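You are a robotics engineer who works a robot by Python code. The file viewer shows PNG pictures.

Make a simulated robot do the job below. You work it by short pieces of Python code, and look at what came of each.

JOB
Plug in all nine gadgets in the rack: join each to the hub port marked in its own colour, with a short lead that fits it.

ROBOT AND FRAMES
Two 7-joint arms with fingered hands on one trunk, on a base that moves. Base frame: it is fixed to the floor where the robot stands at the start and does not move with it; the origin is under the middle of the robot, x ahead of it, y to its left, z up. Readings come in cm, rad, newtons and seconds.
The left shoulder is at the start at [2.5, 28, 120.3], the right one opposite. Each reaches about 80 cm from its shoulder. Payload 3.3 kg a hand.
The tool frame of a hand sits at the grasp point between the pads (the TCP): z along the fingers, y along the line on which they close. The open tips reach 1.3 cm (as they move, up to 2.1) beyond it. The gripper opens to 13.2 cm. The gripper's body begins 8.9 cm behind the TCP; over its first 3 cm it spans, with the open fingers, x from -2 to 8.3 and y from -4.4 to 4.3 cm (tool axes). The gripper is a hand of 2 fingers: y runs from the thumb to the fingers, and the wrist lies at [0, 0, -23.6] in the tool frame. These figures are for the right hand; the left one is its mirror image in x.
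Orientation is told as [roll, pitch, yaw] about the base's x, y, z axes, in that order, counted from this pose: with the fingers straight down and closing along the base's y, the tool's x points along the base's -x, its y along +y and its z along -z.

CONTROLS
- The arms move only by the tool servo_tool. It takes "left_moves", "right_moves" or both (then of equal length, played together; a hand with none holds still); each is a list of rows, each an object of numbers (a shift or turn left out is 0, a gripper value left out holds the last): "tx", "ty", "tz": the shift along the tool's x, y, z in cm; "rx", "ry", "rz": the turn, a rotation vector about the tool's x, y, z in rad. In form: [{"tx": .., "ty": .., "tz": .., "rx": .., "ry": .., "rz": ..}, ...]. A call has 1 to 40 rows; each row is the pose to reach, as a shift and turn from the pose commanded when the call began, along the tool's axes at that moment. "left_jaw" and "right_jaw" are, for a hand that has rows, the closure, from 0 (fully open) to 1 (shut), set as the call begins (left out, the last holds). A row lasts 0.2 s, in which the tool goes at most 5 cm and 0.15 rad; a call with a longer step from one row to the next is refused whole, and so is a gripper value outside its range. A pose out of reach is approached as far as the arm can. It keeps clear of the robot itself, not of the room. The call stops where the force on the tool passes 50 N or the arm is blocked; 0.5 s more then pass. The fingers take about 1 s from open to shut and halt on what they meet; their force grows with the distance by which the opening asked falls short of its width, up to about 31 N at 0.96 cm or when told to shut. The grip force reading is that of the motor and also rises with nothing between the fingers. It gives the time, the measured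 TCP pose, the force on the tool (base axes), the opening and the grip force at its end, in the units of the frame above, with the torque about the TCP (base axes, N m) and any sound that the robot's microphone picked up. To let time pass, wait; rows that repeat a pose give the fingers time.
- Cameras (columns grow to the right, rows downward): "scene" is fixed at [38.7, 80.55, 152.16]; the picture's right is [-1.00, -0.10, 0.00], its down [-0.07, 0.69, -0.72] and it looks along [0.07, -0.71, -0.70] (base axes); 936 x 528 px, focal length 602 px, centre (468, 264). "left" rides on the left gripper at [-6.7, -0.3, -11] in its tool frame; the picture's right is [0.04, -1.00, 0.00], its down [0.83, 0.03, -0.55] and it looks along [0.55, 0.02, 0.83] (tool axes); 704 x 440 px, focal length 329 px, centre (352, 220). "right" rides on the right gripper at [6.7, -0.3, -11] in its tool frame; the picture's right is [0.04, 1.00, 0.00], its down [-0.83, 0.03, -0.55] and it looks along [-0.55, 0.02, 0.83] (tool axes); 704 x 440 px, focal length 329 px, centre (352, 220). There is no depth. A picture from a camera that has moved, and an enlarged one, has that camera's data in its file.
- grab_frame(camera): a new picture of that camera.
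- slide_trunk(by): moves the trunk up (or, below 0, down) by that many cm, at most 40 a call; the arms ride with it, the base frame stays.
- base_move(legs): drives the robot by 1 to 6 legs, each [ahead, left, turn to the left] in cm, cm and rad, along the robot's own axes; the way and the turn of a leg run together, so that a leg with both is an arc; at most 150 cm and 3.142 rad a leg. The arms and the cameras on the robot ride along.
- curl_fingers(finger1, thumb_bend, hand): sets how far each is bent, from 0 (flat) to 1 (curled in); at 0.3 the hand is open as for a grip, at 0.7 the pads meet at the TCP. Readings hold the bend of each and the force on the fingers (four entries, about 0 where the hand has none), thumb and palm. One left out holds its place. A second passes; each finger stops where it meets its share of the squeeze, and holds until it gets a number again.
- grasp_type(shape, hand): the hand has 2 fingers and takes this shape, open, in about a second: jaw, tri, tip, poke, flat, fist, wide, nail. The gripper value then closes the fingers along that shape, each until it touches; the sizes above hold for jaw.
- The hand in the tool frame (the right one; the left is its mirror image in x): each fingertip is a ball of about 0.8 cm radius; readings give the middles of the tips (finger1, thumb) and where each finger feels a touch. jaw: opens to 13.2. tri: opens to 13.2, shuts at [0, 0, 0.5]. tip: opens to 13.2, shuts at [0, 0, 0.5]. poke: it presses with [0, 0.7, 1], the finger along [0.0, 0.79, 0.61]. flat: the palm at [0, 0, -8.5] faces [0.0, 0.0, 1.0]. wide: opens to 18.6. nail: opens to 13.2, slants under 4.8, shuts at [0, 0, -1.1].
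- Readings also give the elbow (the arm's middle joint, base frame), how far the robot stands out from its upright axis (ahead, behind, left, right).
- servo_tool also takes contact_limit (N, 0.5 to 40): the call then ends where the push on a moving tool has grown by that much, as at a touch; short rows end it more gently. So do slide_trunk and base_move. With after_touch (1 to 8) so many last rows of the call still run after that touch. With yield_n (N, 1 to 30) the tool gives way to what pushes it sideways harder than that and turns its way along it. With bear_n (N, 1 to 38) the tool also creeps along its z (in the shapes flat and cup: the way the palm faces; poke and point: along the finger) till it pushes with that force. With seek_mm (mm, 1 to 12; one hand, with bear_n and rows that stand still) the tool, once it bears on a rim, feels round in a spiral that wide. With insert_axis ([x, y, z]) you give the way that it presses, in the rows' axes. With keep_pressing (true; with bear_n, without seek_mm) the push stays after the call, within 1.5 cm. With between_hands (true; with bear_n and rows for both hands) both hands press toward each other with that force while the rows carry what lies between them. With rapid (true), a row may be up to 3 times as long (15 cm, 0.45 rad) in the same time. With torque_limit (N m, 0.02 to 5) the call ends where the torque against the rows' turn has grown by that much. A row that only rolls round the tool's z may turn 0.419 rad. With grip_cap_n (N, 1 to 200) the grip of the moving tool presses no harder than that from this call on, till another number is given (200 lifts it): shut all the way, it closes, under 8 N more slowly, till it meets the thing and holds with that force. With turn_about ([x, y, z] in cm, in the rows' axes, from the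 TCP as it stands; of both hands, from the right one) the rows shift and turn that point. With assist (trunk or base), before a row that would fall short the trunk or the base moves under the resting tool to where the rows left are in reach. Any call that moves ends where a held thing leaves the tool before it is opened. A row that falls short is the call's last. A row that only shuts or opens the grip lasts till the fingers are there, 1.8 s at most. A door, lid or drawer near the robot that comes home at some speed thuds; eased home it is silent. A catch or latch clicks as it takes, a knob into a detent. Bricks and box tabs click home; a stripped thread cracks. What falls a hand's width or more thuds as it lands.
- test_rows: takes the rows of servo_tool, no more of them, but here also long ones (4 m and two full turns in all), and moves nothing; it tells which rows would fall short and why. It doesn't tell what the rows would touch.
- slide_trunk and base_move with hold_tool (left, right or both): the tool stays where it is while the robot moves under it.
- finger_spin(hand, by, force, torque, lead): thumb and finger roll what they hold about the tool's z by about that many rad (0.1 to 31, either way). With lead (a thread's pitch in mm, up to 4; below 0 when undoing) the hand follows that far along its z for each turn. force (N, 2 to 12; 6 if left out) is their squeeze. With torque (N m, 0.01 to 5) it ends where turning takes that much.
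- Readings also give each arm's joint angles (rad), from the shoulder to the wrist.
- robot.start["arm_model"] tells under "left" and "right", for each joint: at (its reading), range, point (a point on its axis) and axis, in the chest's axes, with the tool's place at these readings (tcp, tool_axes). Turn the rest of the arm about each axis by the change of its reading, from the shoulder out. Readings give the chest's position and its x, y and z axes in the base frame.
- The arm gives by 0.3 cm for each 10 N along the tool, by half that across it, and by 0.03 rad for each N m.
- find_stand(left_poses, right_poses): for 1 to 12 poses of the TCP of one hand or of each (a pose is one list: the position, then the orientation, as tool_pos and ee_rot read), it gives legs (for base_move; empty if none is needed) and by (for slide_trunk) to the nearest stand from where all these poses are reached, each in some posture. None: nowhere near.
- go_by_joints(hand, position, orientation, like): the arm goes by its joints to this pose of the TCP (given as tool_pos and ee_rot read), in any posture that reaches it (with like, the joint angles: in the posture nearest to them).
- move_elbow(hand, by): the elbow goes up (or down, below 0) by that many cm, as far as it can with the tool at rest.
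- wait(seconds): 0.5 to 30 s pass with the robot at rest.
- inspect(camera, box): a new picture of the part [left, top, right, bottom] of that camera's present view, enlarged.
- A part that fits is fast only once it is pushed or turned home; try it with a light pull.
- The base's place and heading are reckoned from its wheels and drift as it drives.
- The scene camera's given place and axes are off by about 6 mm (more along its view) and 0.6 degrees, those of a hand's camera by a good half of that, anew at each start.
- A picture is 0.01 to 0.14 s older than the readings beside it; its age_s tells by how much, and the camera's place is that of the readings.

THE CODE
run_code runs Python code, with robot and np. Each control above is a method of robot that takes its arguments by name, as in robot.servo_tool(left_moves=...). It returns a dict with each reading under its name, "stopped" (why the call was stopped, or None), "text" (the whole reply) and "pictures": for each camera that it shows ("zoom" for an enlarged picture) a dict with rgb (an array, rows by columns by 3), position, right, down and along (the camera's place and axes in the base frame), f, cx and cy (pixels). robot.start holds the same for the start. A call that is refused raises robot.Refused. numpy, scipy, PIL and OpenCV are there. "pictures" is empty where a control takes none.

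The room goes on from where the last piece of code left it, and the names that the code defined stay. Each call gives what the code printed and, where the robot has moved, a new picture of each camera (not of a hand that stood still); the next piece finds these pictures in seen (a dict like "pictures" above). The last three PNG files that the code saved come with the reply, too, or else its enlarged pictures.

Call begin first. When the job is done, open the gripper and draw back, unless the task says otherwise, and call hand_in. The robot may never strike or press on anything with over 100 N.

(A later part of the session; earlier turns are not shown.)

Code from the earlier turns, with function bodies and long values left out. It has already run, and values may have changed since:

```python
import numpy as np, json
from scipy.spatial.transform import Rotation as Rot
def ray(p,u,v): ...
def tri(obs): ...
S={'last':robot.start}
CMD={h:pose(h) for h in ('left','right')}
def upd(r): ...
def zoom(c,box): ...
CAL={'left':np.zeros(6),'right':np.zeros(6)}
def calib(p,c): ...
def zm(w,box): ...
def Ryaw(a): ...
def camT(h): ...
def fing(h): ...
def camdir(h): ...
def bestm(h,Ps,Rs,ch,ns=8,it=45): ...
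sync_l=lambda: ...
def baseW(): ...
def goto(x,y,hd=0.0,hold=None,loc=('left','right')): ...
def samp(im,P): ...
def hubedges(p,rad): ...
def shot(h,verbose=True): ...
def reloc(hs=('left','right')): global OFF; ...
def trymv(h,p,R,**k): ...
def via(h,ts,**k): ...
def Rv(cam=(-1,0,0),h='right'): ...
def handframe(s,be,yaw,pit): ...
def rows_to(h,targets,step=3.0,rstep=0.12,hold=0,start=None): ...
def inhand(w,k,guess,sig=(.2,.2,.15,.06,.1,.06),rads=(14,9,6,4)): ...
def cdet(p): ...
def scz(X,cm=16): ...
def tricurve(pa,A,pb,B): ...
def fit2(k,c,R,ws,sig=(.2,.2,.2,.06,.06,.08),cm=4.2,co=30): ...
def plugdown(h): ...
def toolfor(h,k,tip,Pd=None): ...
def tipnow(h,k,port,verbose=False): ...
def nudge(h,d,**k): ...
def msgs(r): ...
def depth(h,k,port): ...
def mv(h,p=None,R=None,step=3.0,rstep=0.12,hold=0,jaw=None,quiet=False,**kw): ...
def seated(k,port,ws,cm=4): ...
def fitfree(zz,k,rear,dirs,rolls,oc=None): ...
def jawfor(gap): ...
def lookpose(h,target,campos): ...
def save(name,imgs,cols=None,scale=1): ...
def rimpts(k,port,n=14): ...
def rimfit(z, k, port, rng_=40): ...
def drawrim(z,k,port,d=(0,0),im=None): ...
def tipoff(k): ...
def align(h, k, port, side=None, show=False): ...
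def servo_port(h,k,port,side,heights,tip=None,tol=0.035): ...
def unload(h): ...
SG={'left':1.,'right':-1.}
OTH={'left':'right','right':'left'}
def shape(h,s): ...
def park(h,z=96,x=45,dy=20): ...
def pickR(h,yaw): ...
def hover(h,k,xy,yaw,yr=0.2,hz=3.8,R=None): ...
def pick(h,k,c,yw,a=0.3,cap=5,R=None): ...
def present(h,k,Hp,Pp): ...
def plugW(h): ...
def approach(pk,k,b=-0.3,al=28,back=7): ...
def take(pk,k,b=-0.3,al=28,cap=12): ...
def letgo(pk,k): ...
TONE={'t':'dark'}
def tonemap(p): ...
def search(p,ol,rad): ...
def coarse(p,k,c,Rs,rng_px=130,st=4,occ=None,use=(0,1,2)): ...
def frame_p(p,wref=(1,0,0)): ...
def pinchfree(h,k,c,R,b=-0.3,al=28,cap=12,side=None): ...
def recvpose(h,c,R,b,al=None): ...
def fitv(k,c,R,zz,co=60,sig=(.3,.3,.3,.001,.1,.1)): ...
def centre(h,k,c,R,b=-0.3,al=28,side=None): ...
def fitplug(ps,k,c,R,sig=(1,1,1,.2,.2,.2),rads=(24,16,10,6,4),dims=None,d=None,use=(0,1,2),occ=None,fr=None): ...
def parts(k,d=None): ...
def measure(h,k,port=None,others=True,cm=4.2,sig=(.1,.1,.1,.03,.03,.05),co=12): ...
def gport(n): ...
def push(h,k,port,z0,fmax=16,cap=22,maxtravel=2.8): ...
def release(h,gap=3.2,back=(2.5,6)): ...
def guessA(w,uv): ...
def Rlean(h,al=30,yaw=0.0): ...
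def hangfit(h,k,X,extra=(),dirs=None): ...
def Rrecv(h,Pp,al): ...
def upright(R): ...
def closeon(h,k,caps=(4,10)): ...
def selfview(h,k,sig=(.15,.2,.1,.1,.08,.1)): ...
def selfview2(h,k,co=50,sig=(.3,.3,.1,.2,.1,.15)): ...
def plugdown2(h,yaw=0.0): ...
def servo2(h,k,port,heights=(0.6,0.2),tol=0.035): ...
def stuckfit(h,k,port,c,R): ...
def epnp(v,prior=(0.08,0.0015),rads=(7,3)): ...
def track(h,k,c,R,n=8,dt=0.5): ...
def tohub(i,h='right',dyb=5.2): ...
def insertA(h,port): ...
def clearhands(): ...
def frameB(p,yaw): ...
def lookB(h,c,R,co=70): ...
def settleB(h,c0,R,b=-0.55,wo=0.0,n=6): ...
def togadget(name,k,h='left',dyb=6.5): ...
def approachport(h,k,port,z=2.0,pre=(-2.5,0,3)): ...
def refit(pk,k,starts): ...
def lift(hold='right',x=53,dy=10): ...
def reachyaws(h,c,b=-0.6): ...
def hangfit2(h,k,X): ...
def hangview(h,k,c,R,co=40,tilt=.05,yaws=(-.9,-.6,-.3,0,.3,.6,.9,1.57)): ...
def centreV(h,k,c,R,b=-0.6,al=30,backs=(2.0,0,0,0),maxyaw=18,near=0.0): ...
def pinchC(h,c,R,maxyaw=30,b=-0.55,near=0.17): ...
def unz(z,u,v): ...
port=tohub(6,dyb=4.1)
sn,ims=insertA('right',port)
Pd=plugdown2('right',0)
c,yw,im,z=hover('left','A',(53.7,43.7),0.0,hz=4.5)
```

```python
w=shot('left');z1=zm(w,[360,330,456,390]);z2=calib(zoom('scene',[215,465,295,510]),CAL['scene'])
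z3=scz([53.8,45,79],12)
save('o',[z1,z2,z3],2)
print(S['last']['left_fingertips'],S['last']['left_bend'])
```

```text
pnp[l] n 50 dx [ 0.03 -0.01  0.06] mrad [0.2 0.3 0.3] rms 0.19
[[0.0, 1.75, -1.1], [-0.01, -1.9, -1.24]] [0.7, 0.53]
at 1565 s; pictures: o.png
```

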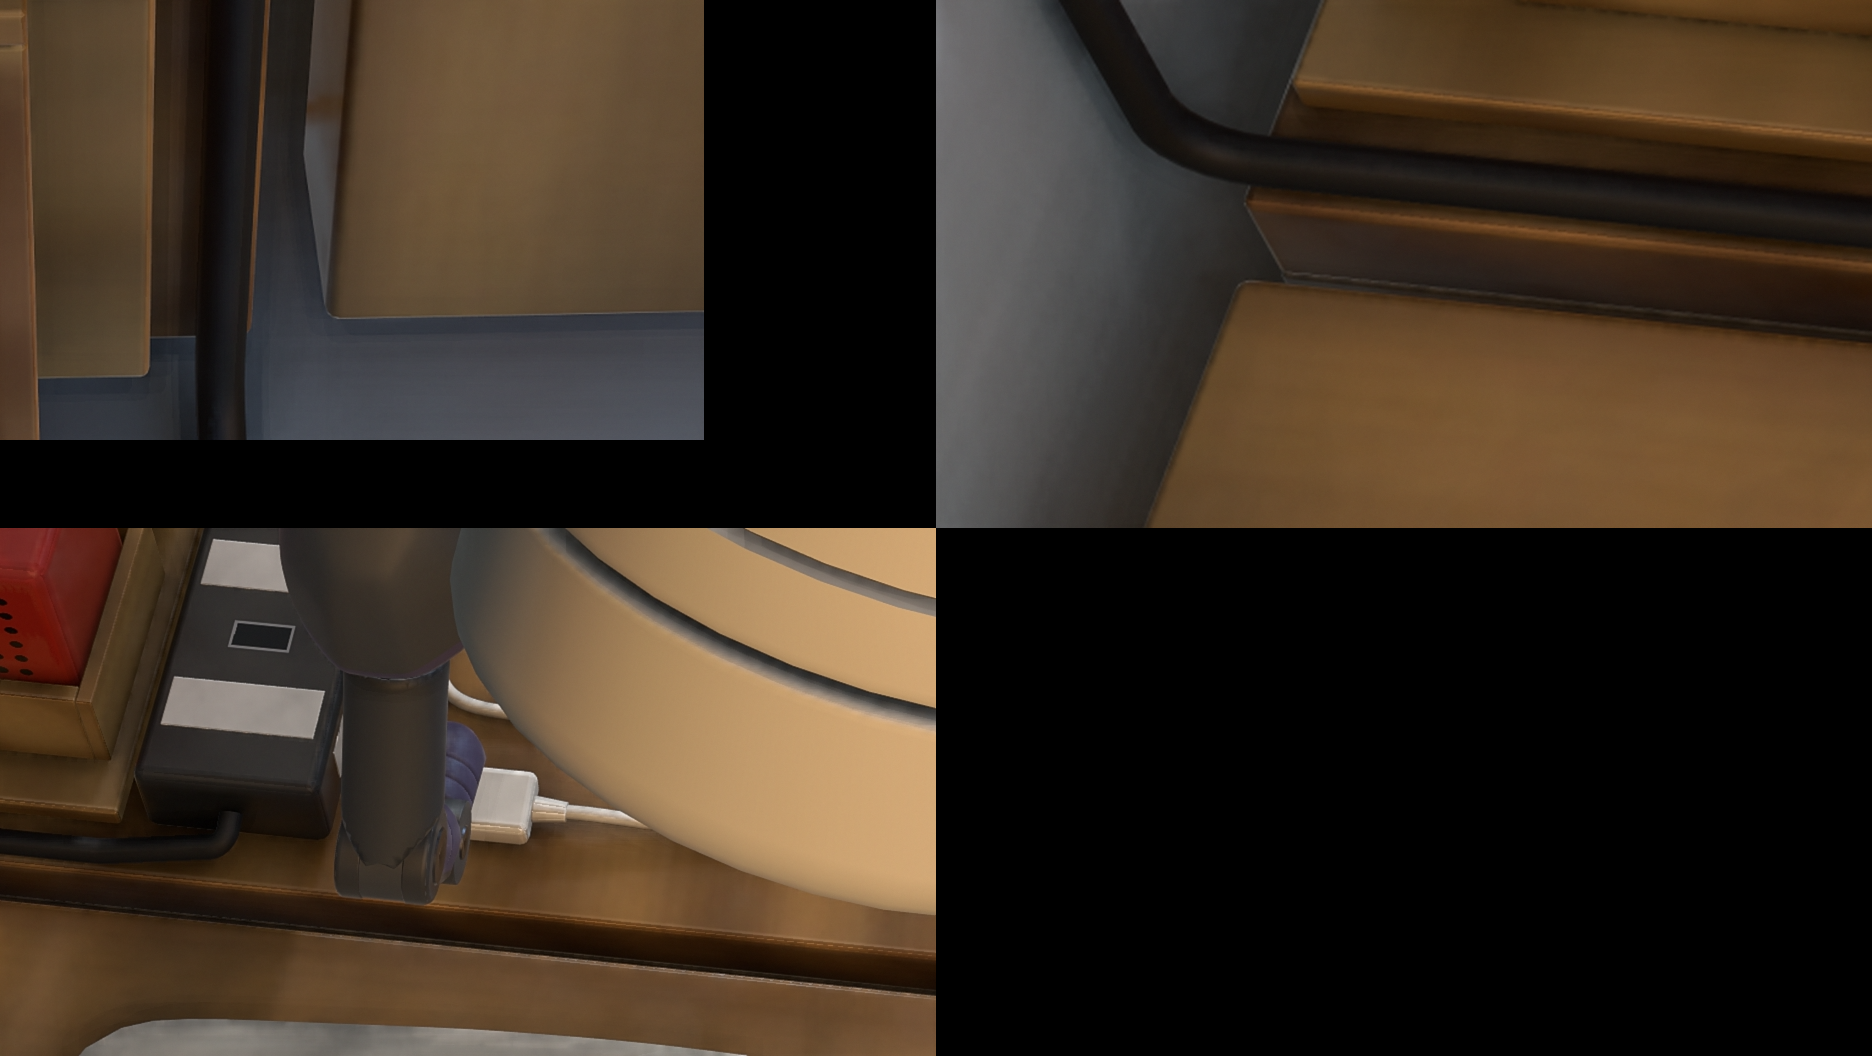

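```python
print('bench',tri([(z1,330,317),(z2,1240-936,283)]));print('table',tri([(z1,250,333),(z2,1247-936,203)]))
# finger's joint pin (left camera), assuming it lies at x_tool=-0.95
ct=camT('left')
for uv in ((479,214),(587,270),(239,221)):
    o,d=ray(ct,*uv) if 'f' in ct else (None,None)
    if o is not None: print(uv,(o+d*((-1.0-o[0])/d[0])).round(2))
```

```text
bench (array([72.621, 47.323, 76.053]), [0.015, 0.015])
table (array([72.871, 46.425, 76.081]), [0.029, 0.029])
at 1565 s; pictures: none, as the robot has not moved
```

```python
ok,ims=pick('left','A',c,yw);print(ok)
if ok:
    ok=present('left','A',[51.3,baseW()[1]+0.8,86.8],handframe(1,45,-0.35,0.15));print(ok)
    if ok: ims=ims+(approach('left','A') or [])
save('o',ims,2)
```

```text
A [53.77  44.067 76.539] yaw 0.002 q 1.0 score 0.042
  >> ["stopped in row 8 (left hand): the force on the tool changed by as much as was asked; the commanded pose now lies on the row's line, as far along as th"]
touch z 0.01
  tips [[-0.01, 1.3, -1.17], [-0.05, -1.47, -1.18]] ff [4.0, 0.1, 0.1, 0.0, 4.3, 0.0] touch [[-0.08, 0.71, -1.09], [-0.02, -0.91, -1.08]] bend [0.72, 0.56]
l [54.04 43.94 77.99] [0.006 0.    3.14 ] F [0.2, 0.5, 0.3] M [0.02, 0.0, -0.02] gap 1.27 gf 5.0 q [ 1.92  0.1  -2.2   1.47 -1.    0.34  1.38]
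  tips [[0.03, 1.27, -1.07], [-0.05, -1.47, -1.18]] ff [3.8, 0.1, 0.0, 0.0, 3.9, 0.0] touch [[-0.01, 0.74, -1.1], [0.0, -0.78, -1.12]] bend [0.72, 0.56]
in hand [-0.28 -0.08 -0.79] rot [-0.01 -0.01 -0.  ] q 0.98
True
l [51.32 30.82 85.72] [-0.225 -0.779 -1.766] F [-0.3, 0.1, -1.0] M [0.0, 0.0, -0.01] gap 1.27 gf 5.1 q [ 1.58  0.18 -1.53  1.02 -1.26  0.69  2.24]
  tips [[0.03, 1.27, -1.07], [-0.05, -1.47, -1.18]] ff [3.9, 0.0, 0.0, 0.0, 3.9, 0.0] touch [[-0.02, 0.72, -1.09], [-0.03, -0.84, -1.11]] bend [0.72, 0.56]
True
r [46.5  28.18 92.04] [ 0.795 -0.191 -0.702] F [0.2, 0.2, 0.4] M [0.0, -0.02, 0.0] gap 3.0 gf 0.1 q [ 2.16  0.15 -1.88  2.44 -1.03 -0.63  2.88]
pnp[r] n 70 dx [ 0.07 -0.22  0.01] mrad [0.3 0.5 0.3] rms 0.17
pnp[l] n 50 dx [-0.1   0.09 -0.04] mrad [-2.1 -0.1  0.5] rms 0.16
rebase [0.111 0.275 0.081] [ 0.006  0.002 -0.005]
fit2 d [ 0.073  0.011 -0.099] rot [-0.054 -0.066 -0.003] q 0.8
at 1580 s; pictures: scene, right, left, o.png
```

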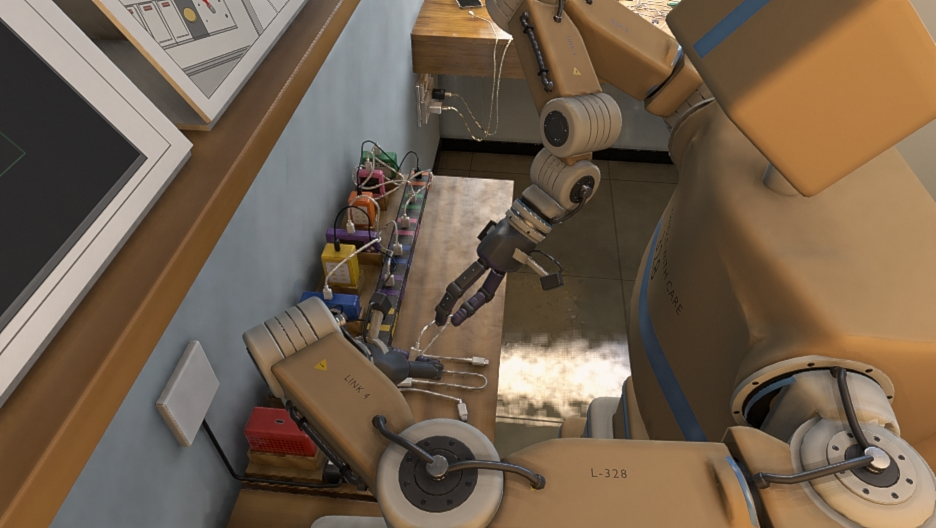

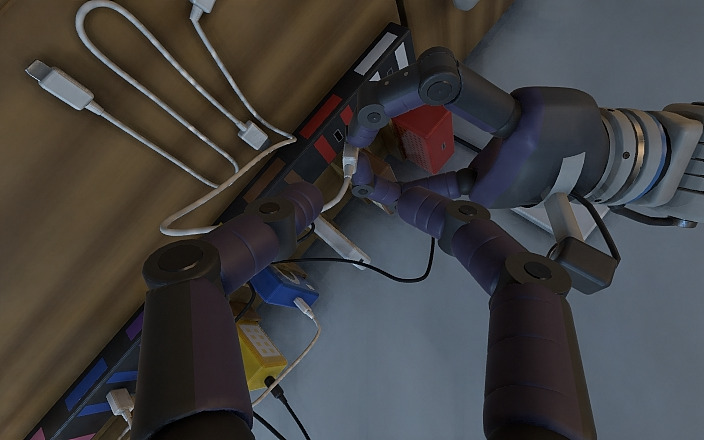

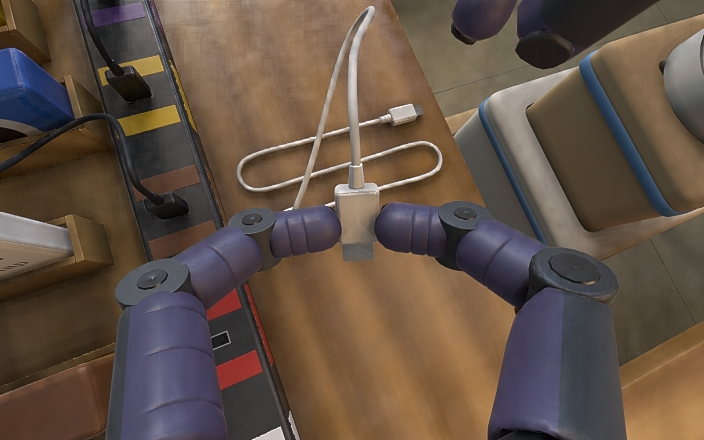

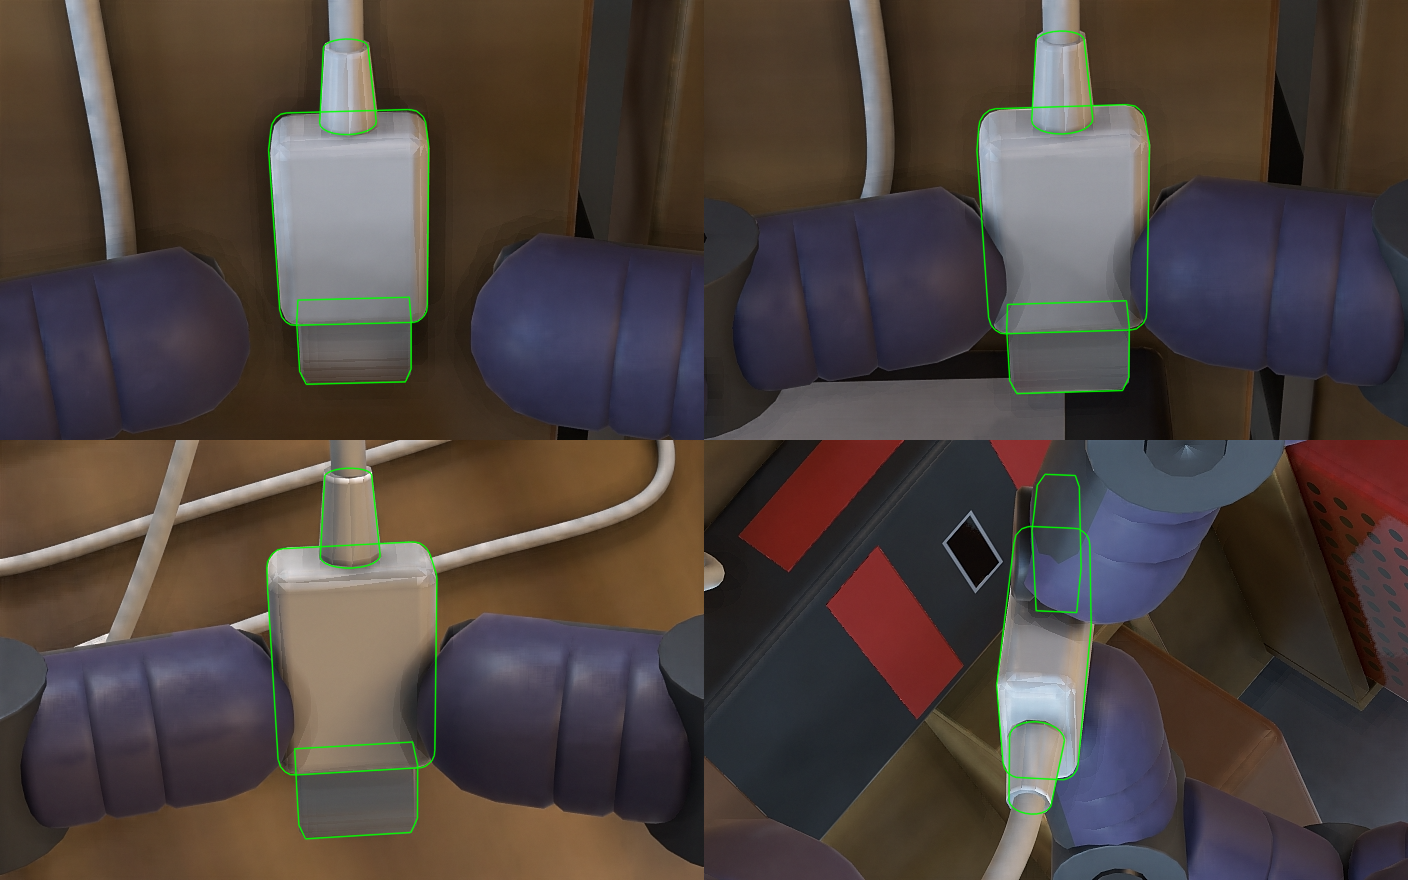

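```python
ok,ims=take('left','A');print(ok)
if ok:
    ims=letgo('left','A')
    ok,X=lift();print(ok,X)
    upd(robot.wait(seconds=2))
    c,R,im2=hangfit2('left','C',X);ims=ims+im2
    reachyaws('left',c)
save('o',ims,2)
```

```text
fit2 d [-0.01   0.003  0.017] rot [ 0.02  -0.007  0.001] q 0.81
r [50.94 30.6  86.9 ] [ 0.879 -0.196 -0.692] F [0.2, -0.1, -0.4] M [0.03, -0.02, -0.02] gap 0.48 gf 12.0 q [ 1.84  0.24 -1.95  2.22 -0.76 -0.84  2.33]
  tips [[0.0, 0.87, 0.56], [0.03, -0.97, 0.38]] ff [10.3, 0.0, 0.0, 0.0, 10.3, 0.0] touch [[0.01, 0.35, 0.5], [0.02, -0.44, 0.45]] bend [0.69, 0.68]
True
  tips [[0.0, 0.87, 0.56], [0.03, -0.97, 0.38]] ff [11.1, 0.0, 0.0, 0.0, 11.2, 0.1] touch [[0.05, 0.44, 0.47], [0.0, -0.37, 0.39]] bend [0.7, 0.68]
pnp[r] n 94 dx [ 0.06 -0.12  0.15] mrad [0.9 0.3 0.9] rms 0.19
pnp[l] n 64 dx [-0.09  0.16 -0.05] mrad [ 0.4 -0.9 -0.2] rms 0.2
fit2 d [-0.108 -0.006  0.027] rot [ 0.01   0.018 -0.007] q 0.69
pinch in plug [-0.19  0.   -0.03] closing [-0.018  0.01   1.   ] alpha 27.6
NO left hand would fall short: row 10 (row 10: joint 4 at its end (1 is at the shoulder); short by 0.3 cm and 0.052 rad; the last pose is in reach with the trunk moved by -5.0 cm; with assist the robot looks for a place from which the rows are in reach)
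left fingertips at the last pose, as now bent (base frame): [[40.8, 38.2, 93.9]
  tips [[0.0, 0.87, 0.56], [0.03, -0.97, 0.38]] ff [11.1, 0.0, 0.0, 0.0, 11.0, 0.1] touch [[-0.03, 0.38, 0.51], [0.01, -0.41, 0.42]] bend [0.7, 0.68]
False [51.95  35.025 85.4  ]
pnp[l] n 66 dx [-0.1   0.16 -0.06] mrad [ 0.3 -0.8  0.1] rms 0.19
rebase [-0.104 -0.003 -0.038] [ 0.    -0.001 -0.001]
0.27 [51.96 34.64 85.54] p [-0.   -0.04 -1.  ] yaw 3.7
45 no; 35 no; 25 no; 15 ok; 0 ok; -90 ok; -120 no; -135 no;
at 1603 s; pictures: scene, right, left, o.png
```

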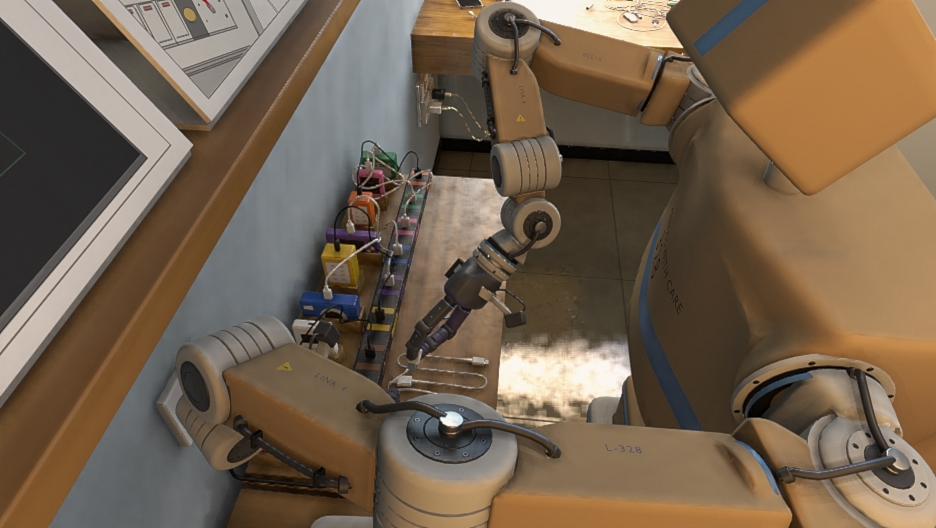

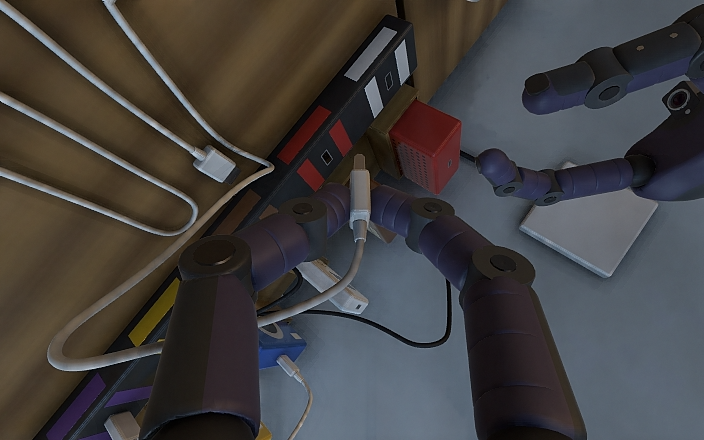

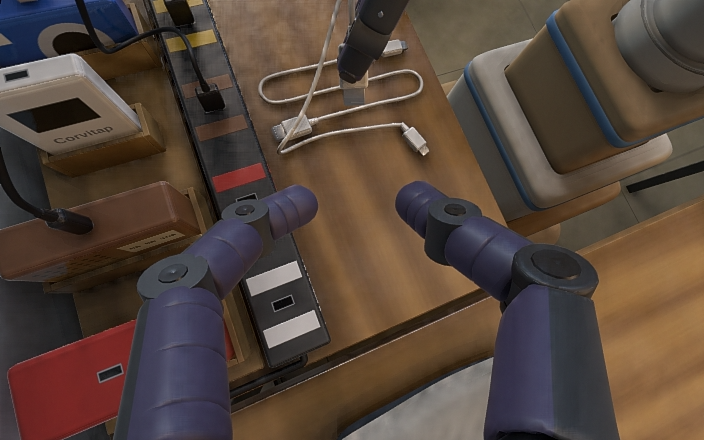

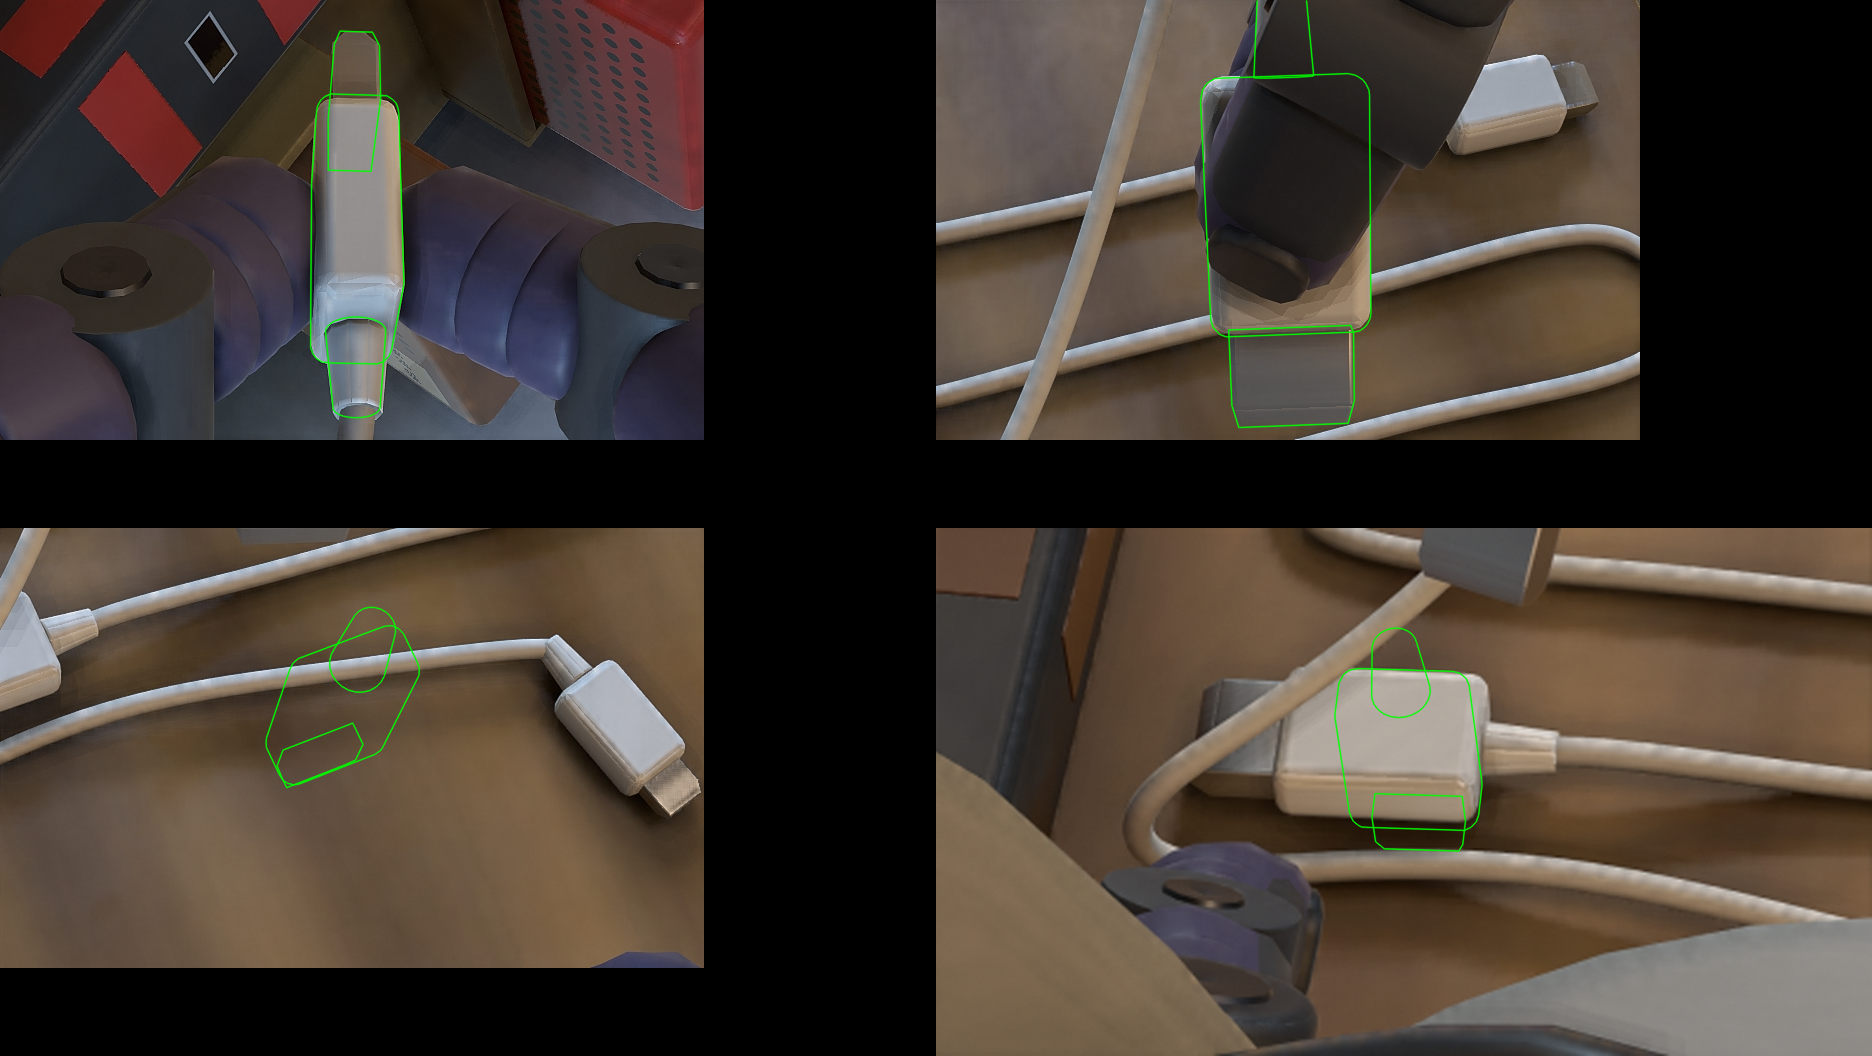

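```python
def lift(hold='right',x=53,dy=10,lx=44.5,lz=92.5):
    s=-SG[hold];o=OTH[hold];yb=baseW()[1]
    p=np.array([lx,yb+s*(dy+0.5),lz])
    ok=via(o,[(CMD[o][0]+[-3,s*4,4],CMD[o][1]),(p,Rlean(o,27,-s*0.5))],step=2.5,quiet=True)
    if not ok:return False,None
    shape(o,'jaw');mv(o,jaw=jawfor(3.1),hold=1,grip_cap_n=200,quiet=True)
    pr,Rr=CMD[hold]
    ok=ok and via(hold,[(pr+[-1,0,8],Rr),([51,yb+s*2,106],Rr),([52,yb+s*5,119],Rr),([x,yb+s*dy,119],Rr)],step=0.9,hold=1);fing(hold)
    upd(robot.wait(seconds=5));return ok,np.array([x-1.05,yb+s*(dy-5.4),85.4])
ok,X=lift();print(ok,X)
if ok:
    c,R,ims=hangfit2('left','C',X)
    reachyaws('left',c);save('o',ims,2)
```

```text
r [ 52.98  40.23 118.89] [ 0.875 -0.197 -0.693] F [0.5, 0.0, 0.5] M [0.04, -0.01, 0.0] gap 0.54 gf 12.2 q [ 2.56  0.   -1.58  1.49 -1.02  0.19  2.41]
  tips [[-0.06, 0.94, 0.32], [0.03, -0.97, 0.38]] ff [11.0, 0.0, 0.1, 0.0, 11.2, 0.0] touch [[0.0, 0.4, 0.43], [0.01, -0.41, 0.4]] bend [0.7, 0.68]
True [51.95  35.025 85.4  ]
pnp[l] n 99 dx [0.05 0.02 0.12] mrad [0.  0.6 0.1] rms 0.27
rebase [ 0.05   0.02  -0.024] [ 0.004  0.005 -0.003]
0.95 [51.73 34.72 85.58] p [ 0.01 -0.02 -1.  ] yaw 33.8
45 no; 35 no; 25 no; 15 ok; 0 ok; -90 ok; -120 ok; -135 ok;
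at 1626 s; pictures: scene, right, left, o.png
```

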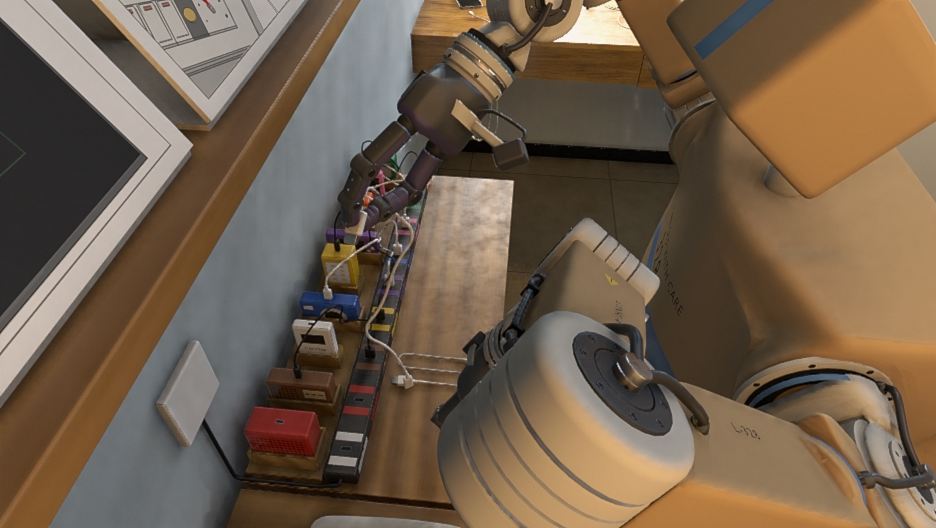

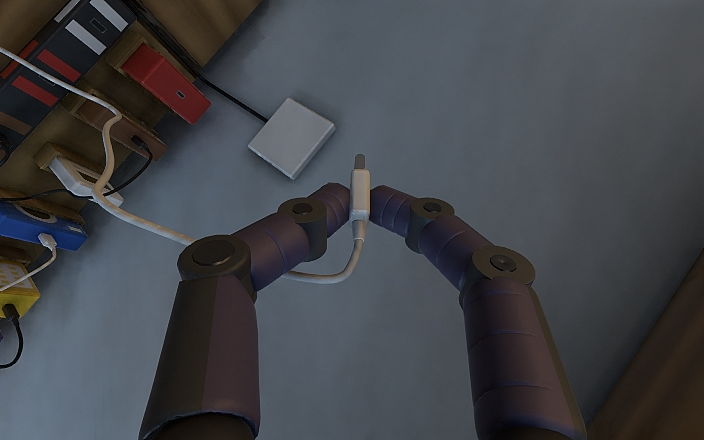

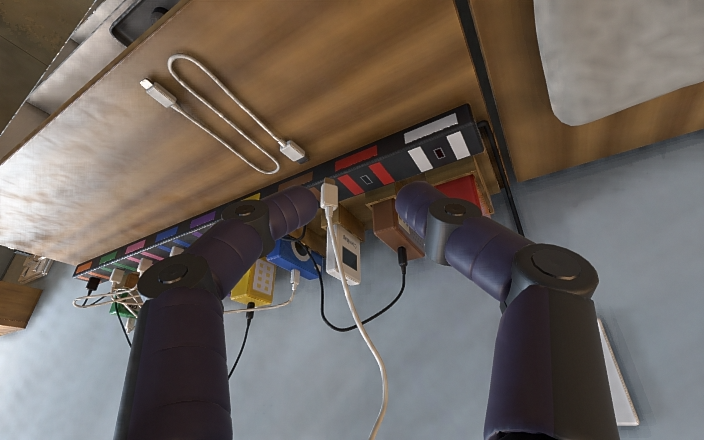

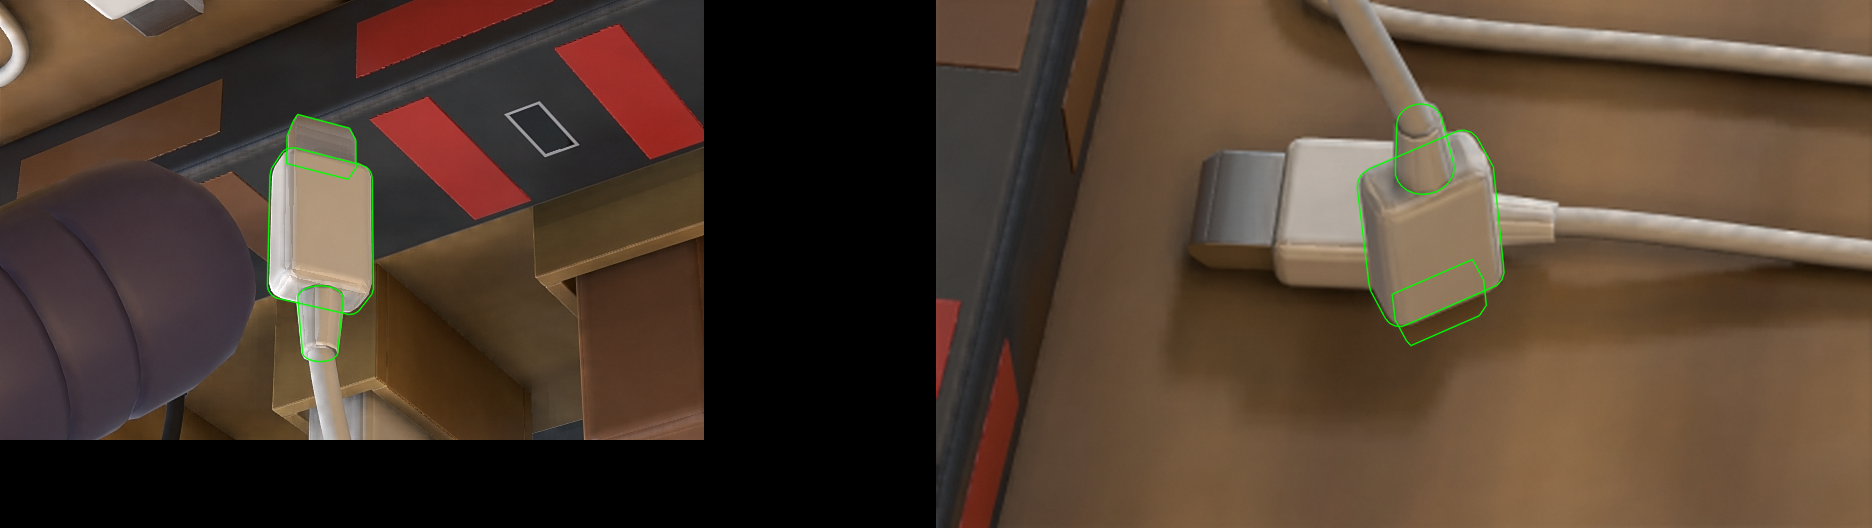

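```python
pr,Rr=CMD['right'];pl,Rl=CMD['left']
ok=via('left',[(pl+[1,5,-1],Rl)],step=1.5,quiet=True)
ok=ok and via('right',[(pr+[2,5,-1],Rr)],step=0.25,hold=2,contact_limit=3);fing('right')
upd(robot.wait(seconds=5))
c,R,ims=hangfit2('left','C',c+[2,5,-1])
reachyaws('left',c);save('o',ims,2)
```

```text
r [ 55.07  45.19 117.92] [ 0.875 -0.197 -0.693] F [-0.1, -0.4, -0.3] M [0.06, 0.01, 0.0] gap 0.5 gf 12.3 q [ 2.52 -0.19 -1.63  1.24 -0.99  0.21  2.34]
  tips [[-0.04, 0.89, 0.44], [0.03, -0.97, 0.38]] ff [11.1, 0.1, 0.0, 0.0, 11.2, 0.1] touch [[-0.03, 0.35, 0.41], [-0.04, -0.35, 0.44]] bend [0.7, 0.68]
pnp[l] n 68 dx [ 0.03 -0.04  0.03] mrad [ 0.3  0.  -0.3] rms 0.28
rebase [ 0.008 -0.011  0.029] [-0.     0.002  0.   ]
0.99 [53.69 39.73 84.55] p [ 0.   -0.02 -1.  ] yaw 33.7
45 no; 35 no; 25 ok; 15 ok; 0 ok; -90 ok; -120 ok; -135 ok;
at 1639 s; pictures: scene, right, left, o.png
```

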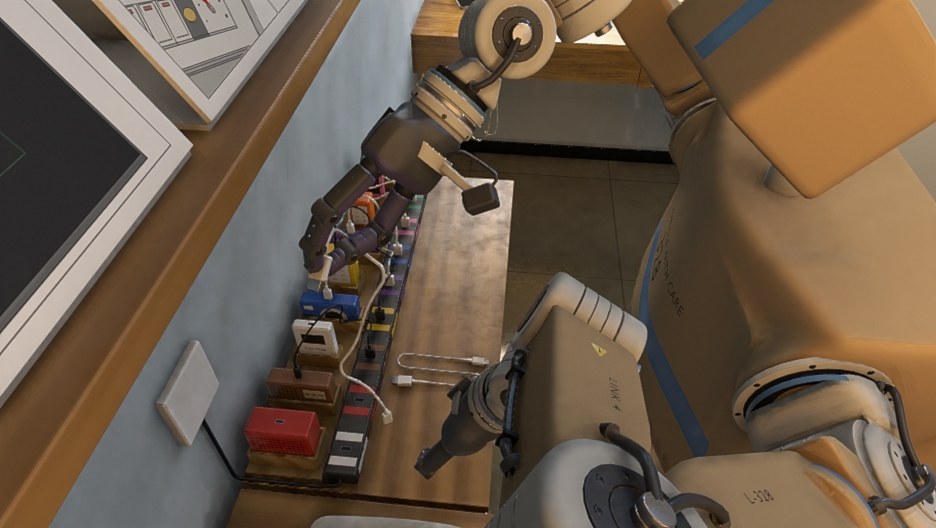

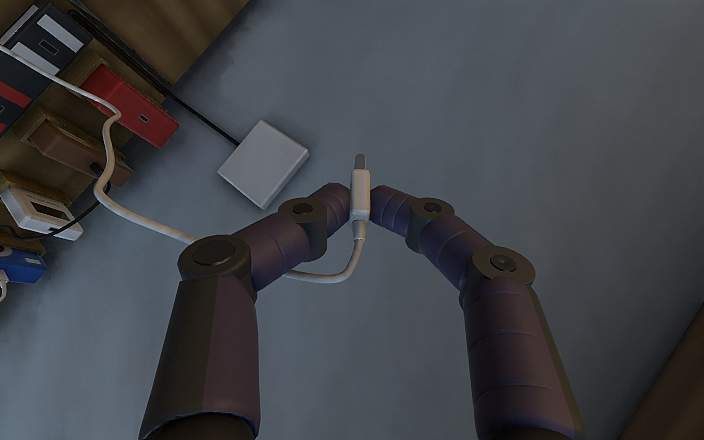

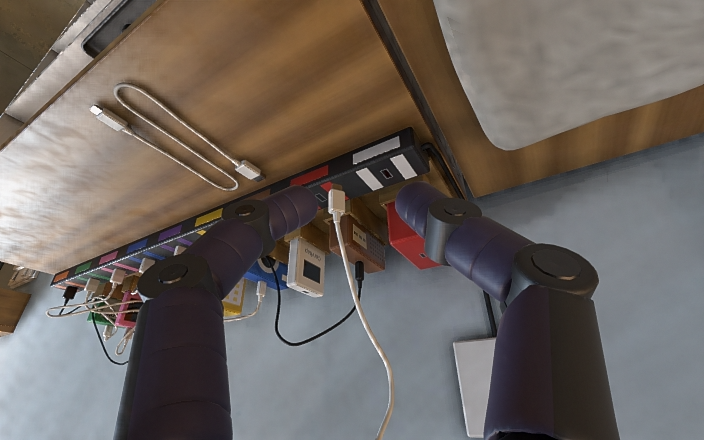

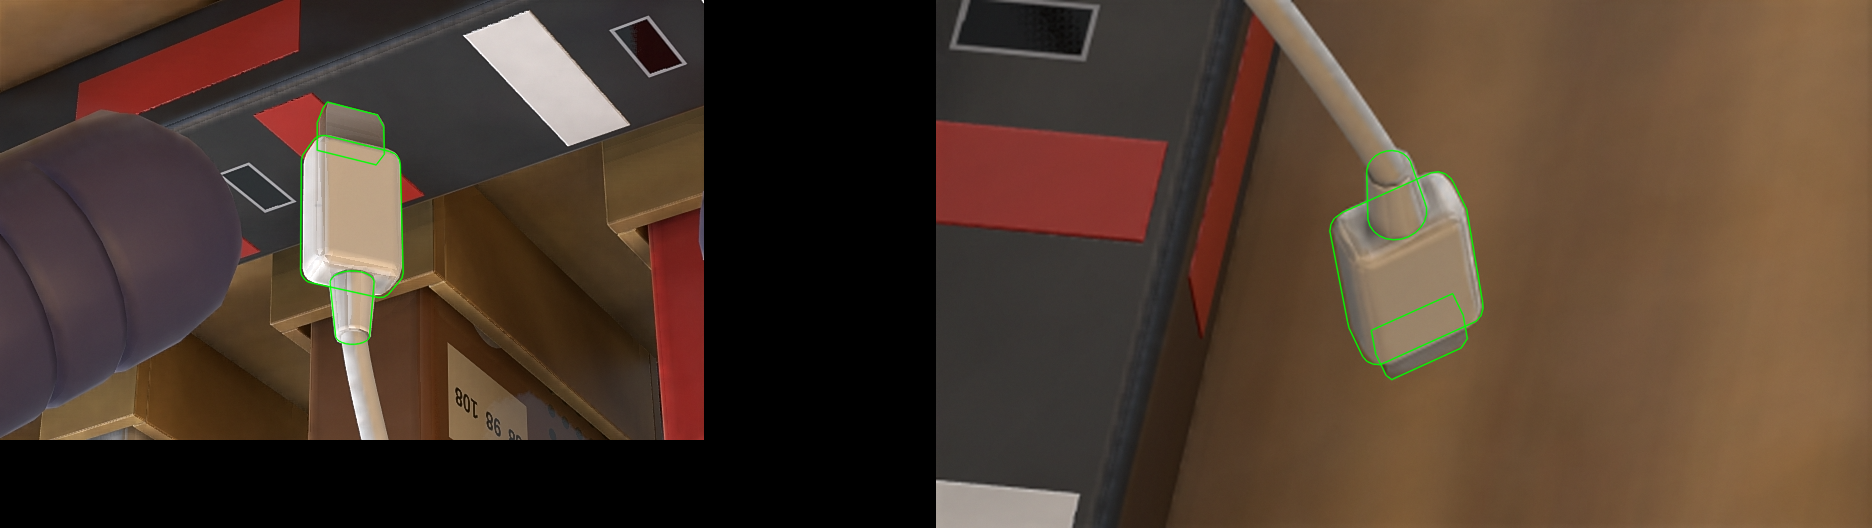

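```python
my=None
for yw_ in (33,31,29,27,25):
    Rq=Rlean('left',30,np.radians(yw_));pq=c+[0,0,0.6]-0.45*Rq[:,2];side=Rq[:,0]*camdir('left')
    t=robot.test_rows(left_moves=rows_to('left',[(pq-6*Rq[:,2]+3*side,Rq),(pq-4*Rq[:,2]+1.2*side,Rq),(pq,Rq)],step=8,rstep=0.25))['text'];print(yw_,t[:160].replace('\n',' '))
    if 'short' not in t: my=yw_;break
print(my)
```

```text
33 left hand would fall short: row 5, 6, 7 (row 5: the arm would meet the robot's body; short by 2.0 cm and 0.209 rad; the last pose is in reach with the trunk mov
31 left hand would fall short: row 5, 6, 7 (row 5: the arm would meet the robot's body; short by 1.5 cm and 0.157 rad; another posture of the arm reaches the last 
29 left hand would fall short: row 5, 6, 7 (row 5: the arm would meet the robot's body; short by 1.5 cm and 0.157 rad; another posture of the arm reaches the last 
27 left hand would fall short: row 4, 5, 6 (row 4: the arm would meet the robot's body; short by 1.1 cm and 0.122 rad; another posture of the arm reaches the last 
25 left hand would fall short: row 4 (row 4: the arm would meet the robot's body; short by 0.9 cm and 0.087 rad; another posture of the arm reaches the last pose; 
None
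at 1639 s; pictures: scene
```

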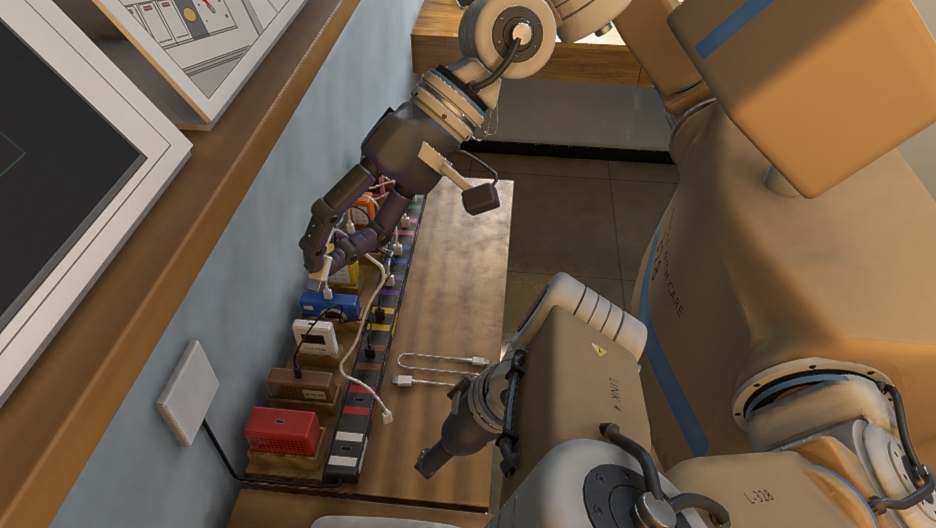

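```python
pr,Rr=CMD['right'];cen=np.array([c[0],c[1],pr[2]]);Rz=Ryaw(-0.3)
ok=via('right',[(cen+Rz@(pr-cen)+[-1,-1.5,0],Rz@Rr)],step=0.25,rstep=0.02,hold=2,contact_limit=3);fing('right')
if ok:
    upd(robot.wait(seconds=5))
    c,R,ims=hangfit2('left','C',c+[-1,-1.5,0])
    reachyaws('left',c);save('o',ims,2)
```

```text
NO right hand would fall short: row 2 (row 2: the arm would meet the robot's body; short by 0.4 cm and 0.052 rad; the last pose is in reach with the trunk moved by 35.0 cm; with assist the robot looks for a place from which the rows are in reach)
right fingertips at the last pose, as now bent (base frame): [[56.0, 43.4, 118.3], [55
  tips [[-0.04, 0.89, 0.44], [0.03, -0.97, 0.38]] ff [11.2, 0.0, 0.0, 0.0, 11.2, 0.1] touch [[-0.01, 0.38, 0.5], [-0.04, -0.42, 0.34]] bend [0.7, 0.68]
at 1639 s; pictures: scene
```

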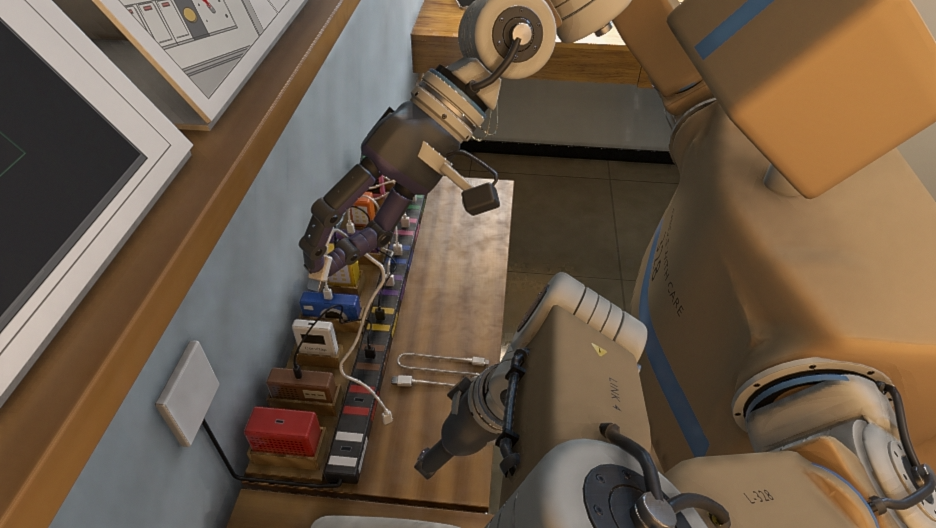

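```python
pr,Rr=CMD['right'];cA,RA=plugW('right');Rz=Rot.from_rotvec(-RA[:,0]*0.35).as_matrix()
P=cA+Rz@(pr-cA);R2=Rz@Rr
for d in (9,14,23.6): print(d,(P-d*R2[:,2]).round(1))
print('cam',P+R2@np.array([6.7,-.3,-11]))
print(robot.test_rows(right_moves=rows_to('right',[(P,R2)],step=8,rstep=0.1))['text'][:300])
```

```text
9 [ 49.6  39.8 122.5]
14 [ 46.6  36.7 125. ]
23.6 [ 40.8  30.8 129.9]
cam [ 43.06   41.23  120.426]
every row is in reach
right fingertips at the last pose, as now bent (base frame): [[54.9, 45.8, 118.3], [54.9, 44.5, 117.0]]
at 1639 s; pictures: scene
```

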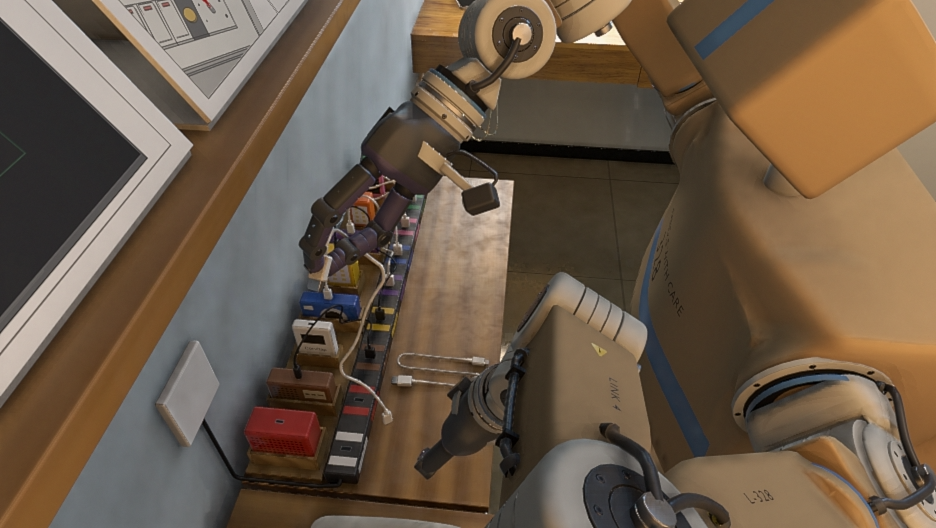

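```python
ok=via('right',[(P,R2)],step=0.25,rstep=0.025,hold=2,contact_limit=3);fing('right')
upd(robot.wait(seconds=5))
c,R,ims=hangfit2('left','C',c)
reachyaws('left',c);save('o',ims,2)
```

```text
r [ 54.91  45.18 117.93] [ 0.978 -0.44  -0.494] F [-0.3, 1.2, 1.3] M [-0.01, 0.02, 0.0] gap 0.5 gf 11.5 q [ 2.5  -0.05 -1.68  1.51 -0.79  0.    2.14]
  tips [[-0.04, 0.89, 0.44], [0.03, -0.97, 0.38]] ff [11.0, 0.1, 0.0, 0.0, 11.1, 0.1] touch [[-0.05, 0.42, 0.46], [-0.05, -0.41, 0.42]] bend [0.7, 0.68]
pnp[l] n 75 dx [ 0.04 -0.05  0.04] mrad [ 0.3 -0.  -0.3] rms 0.26
rebase [ 0.006 -0.003 -0.007] [-0.  0.  0.]
0.34 [53.49 40.61 85.64] p [ 0.01  0.   -1.  ] yaw -17.7
45 no; 35 no; 25 no; 15 ok; 0 ok; -90 ok; -120 ok; -135 ok;
at 1652 s; pictures: scene, right, o.png
```

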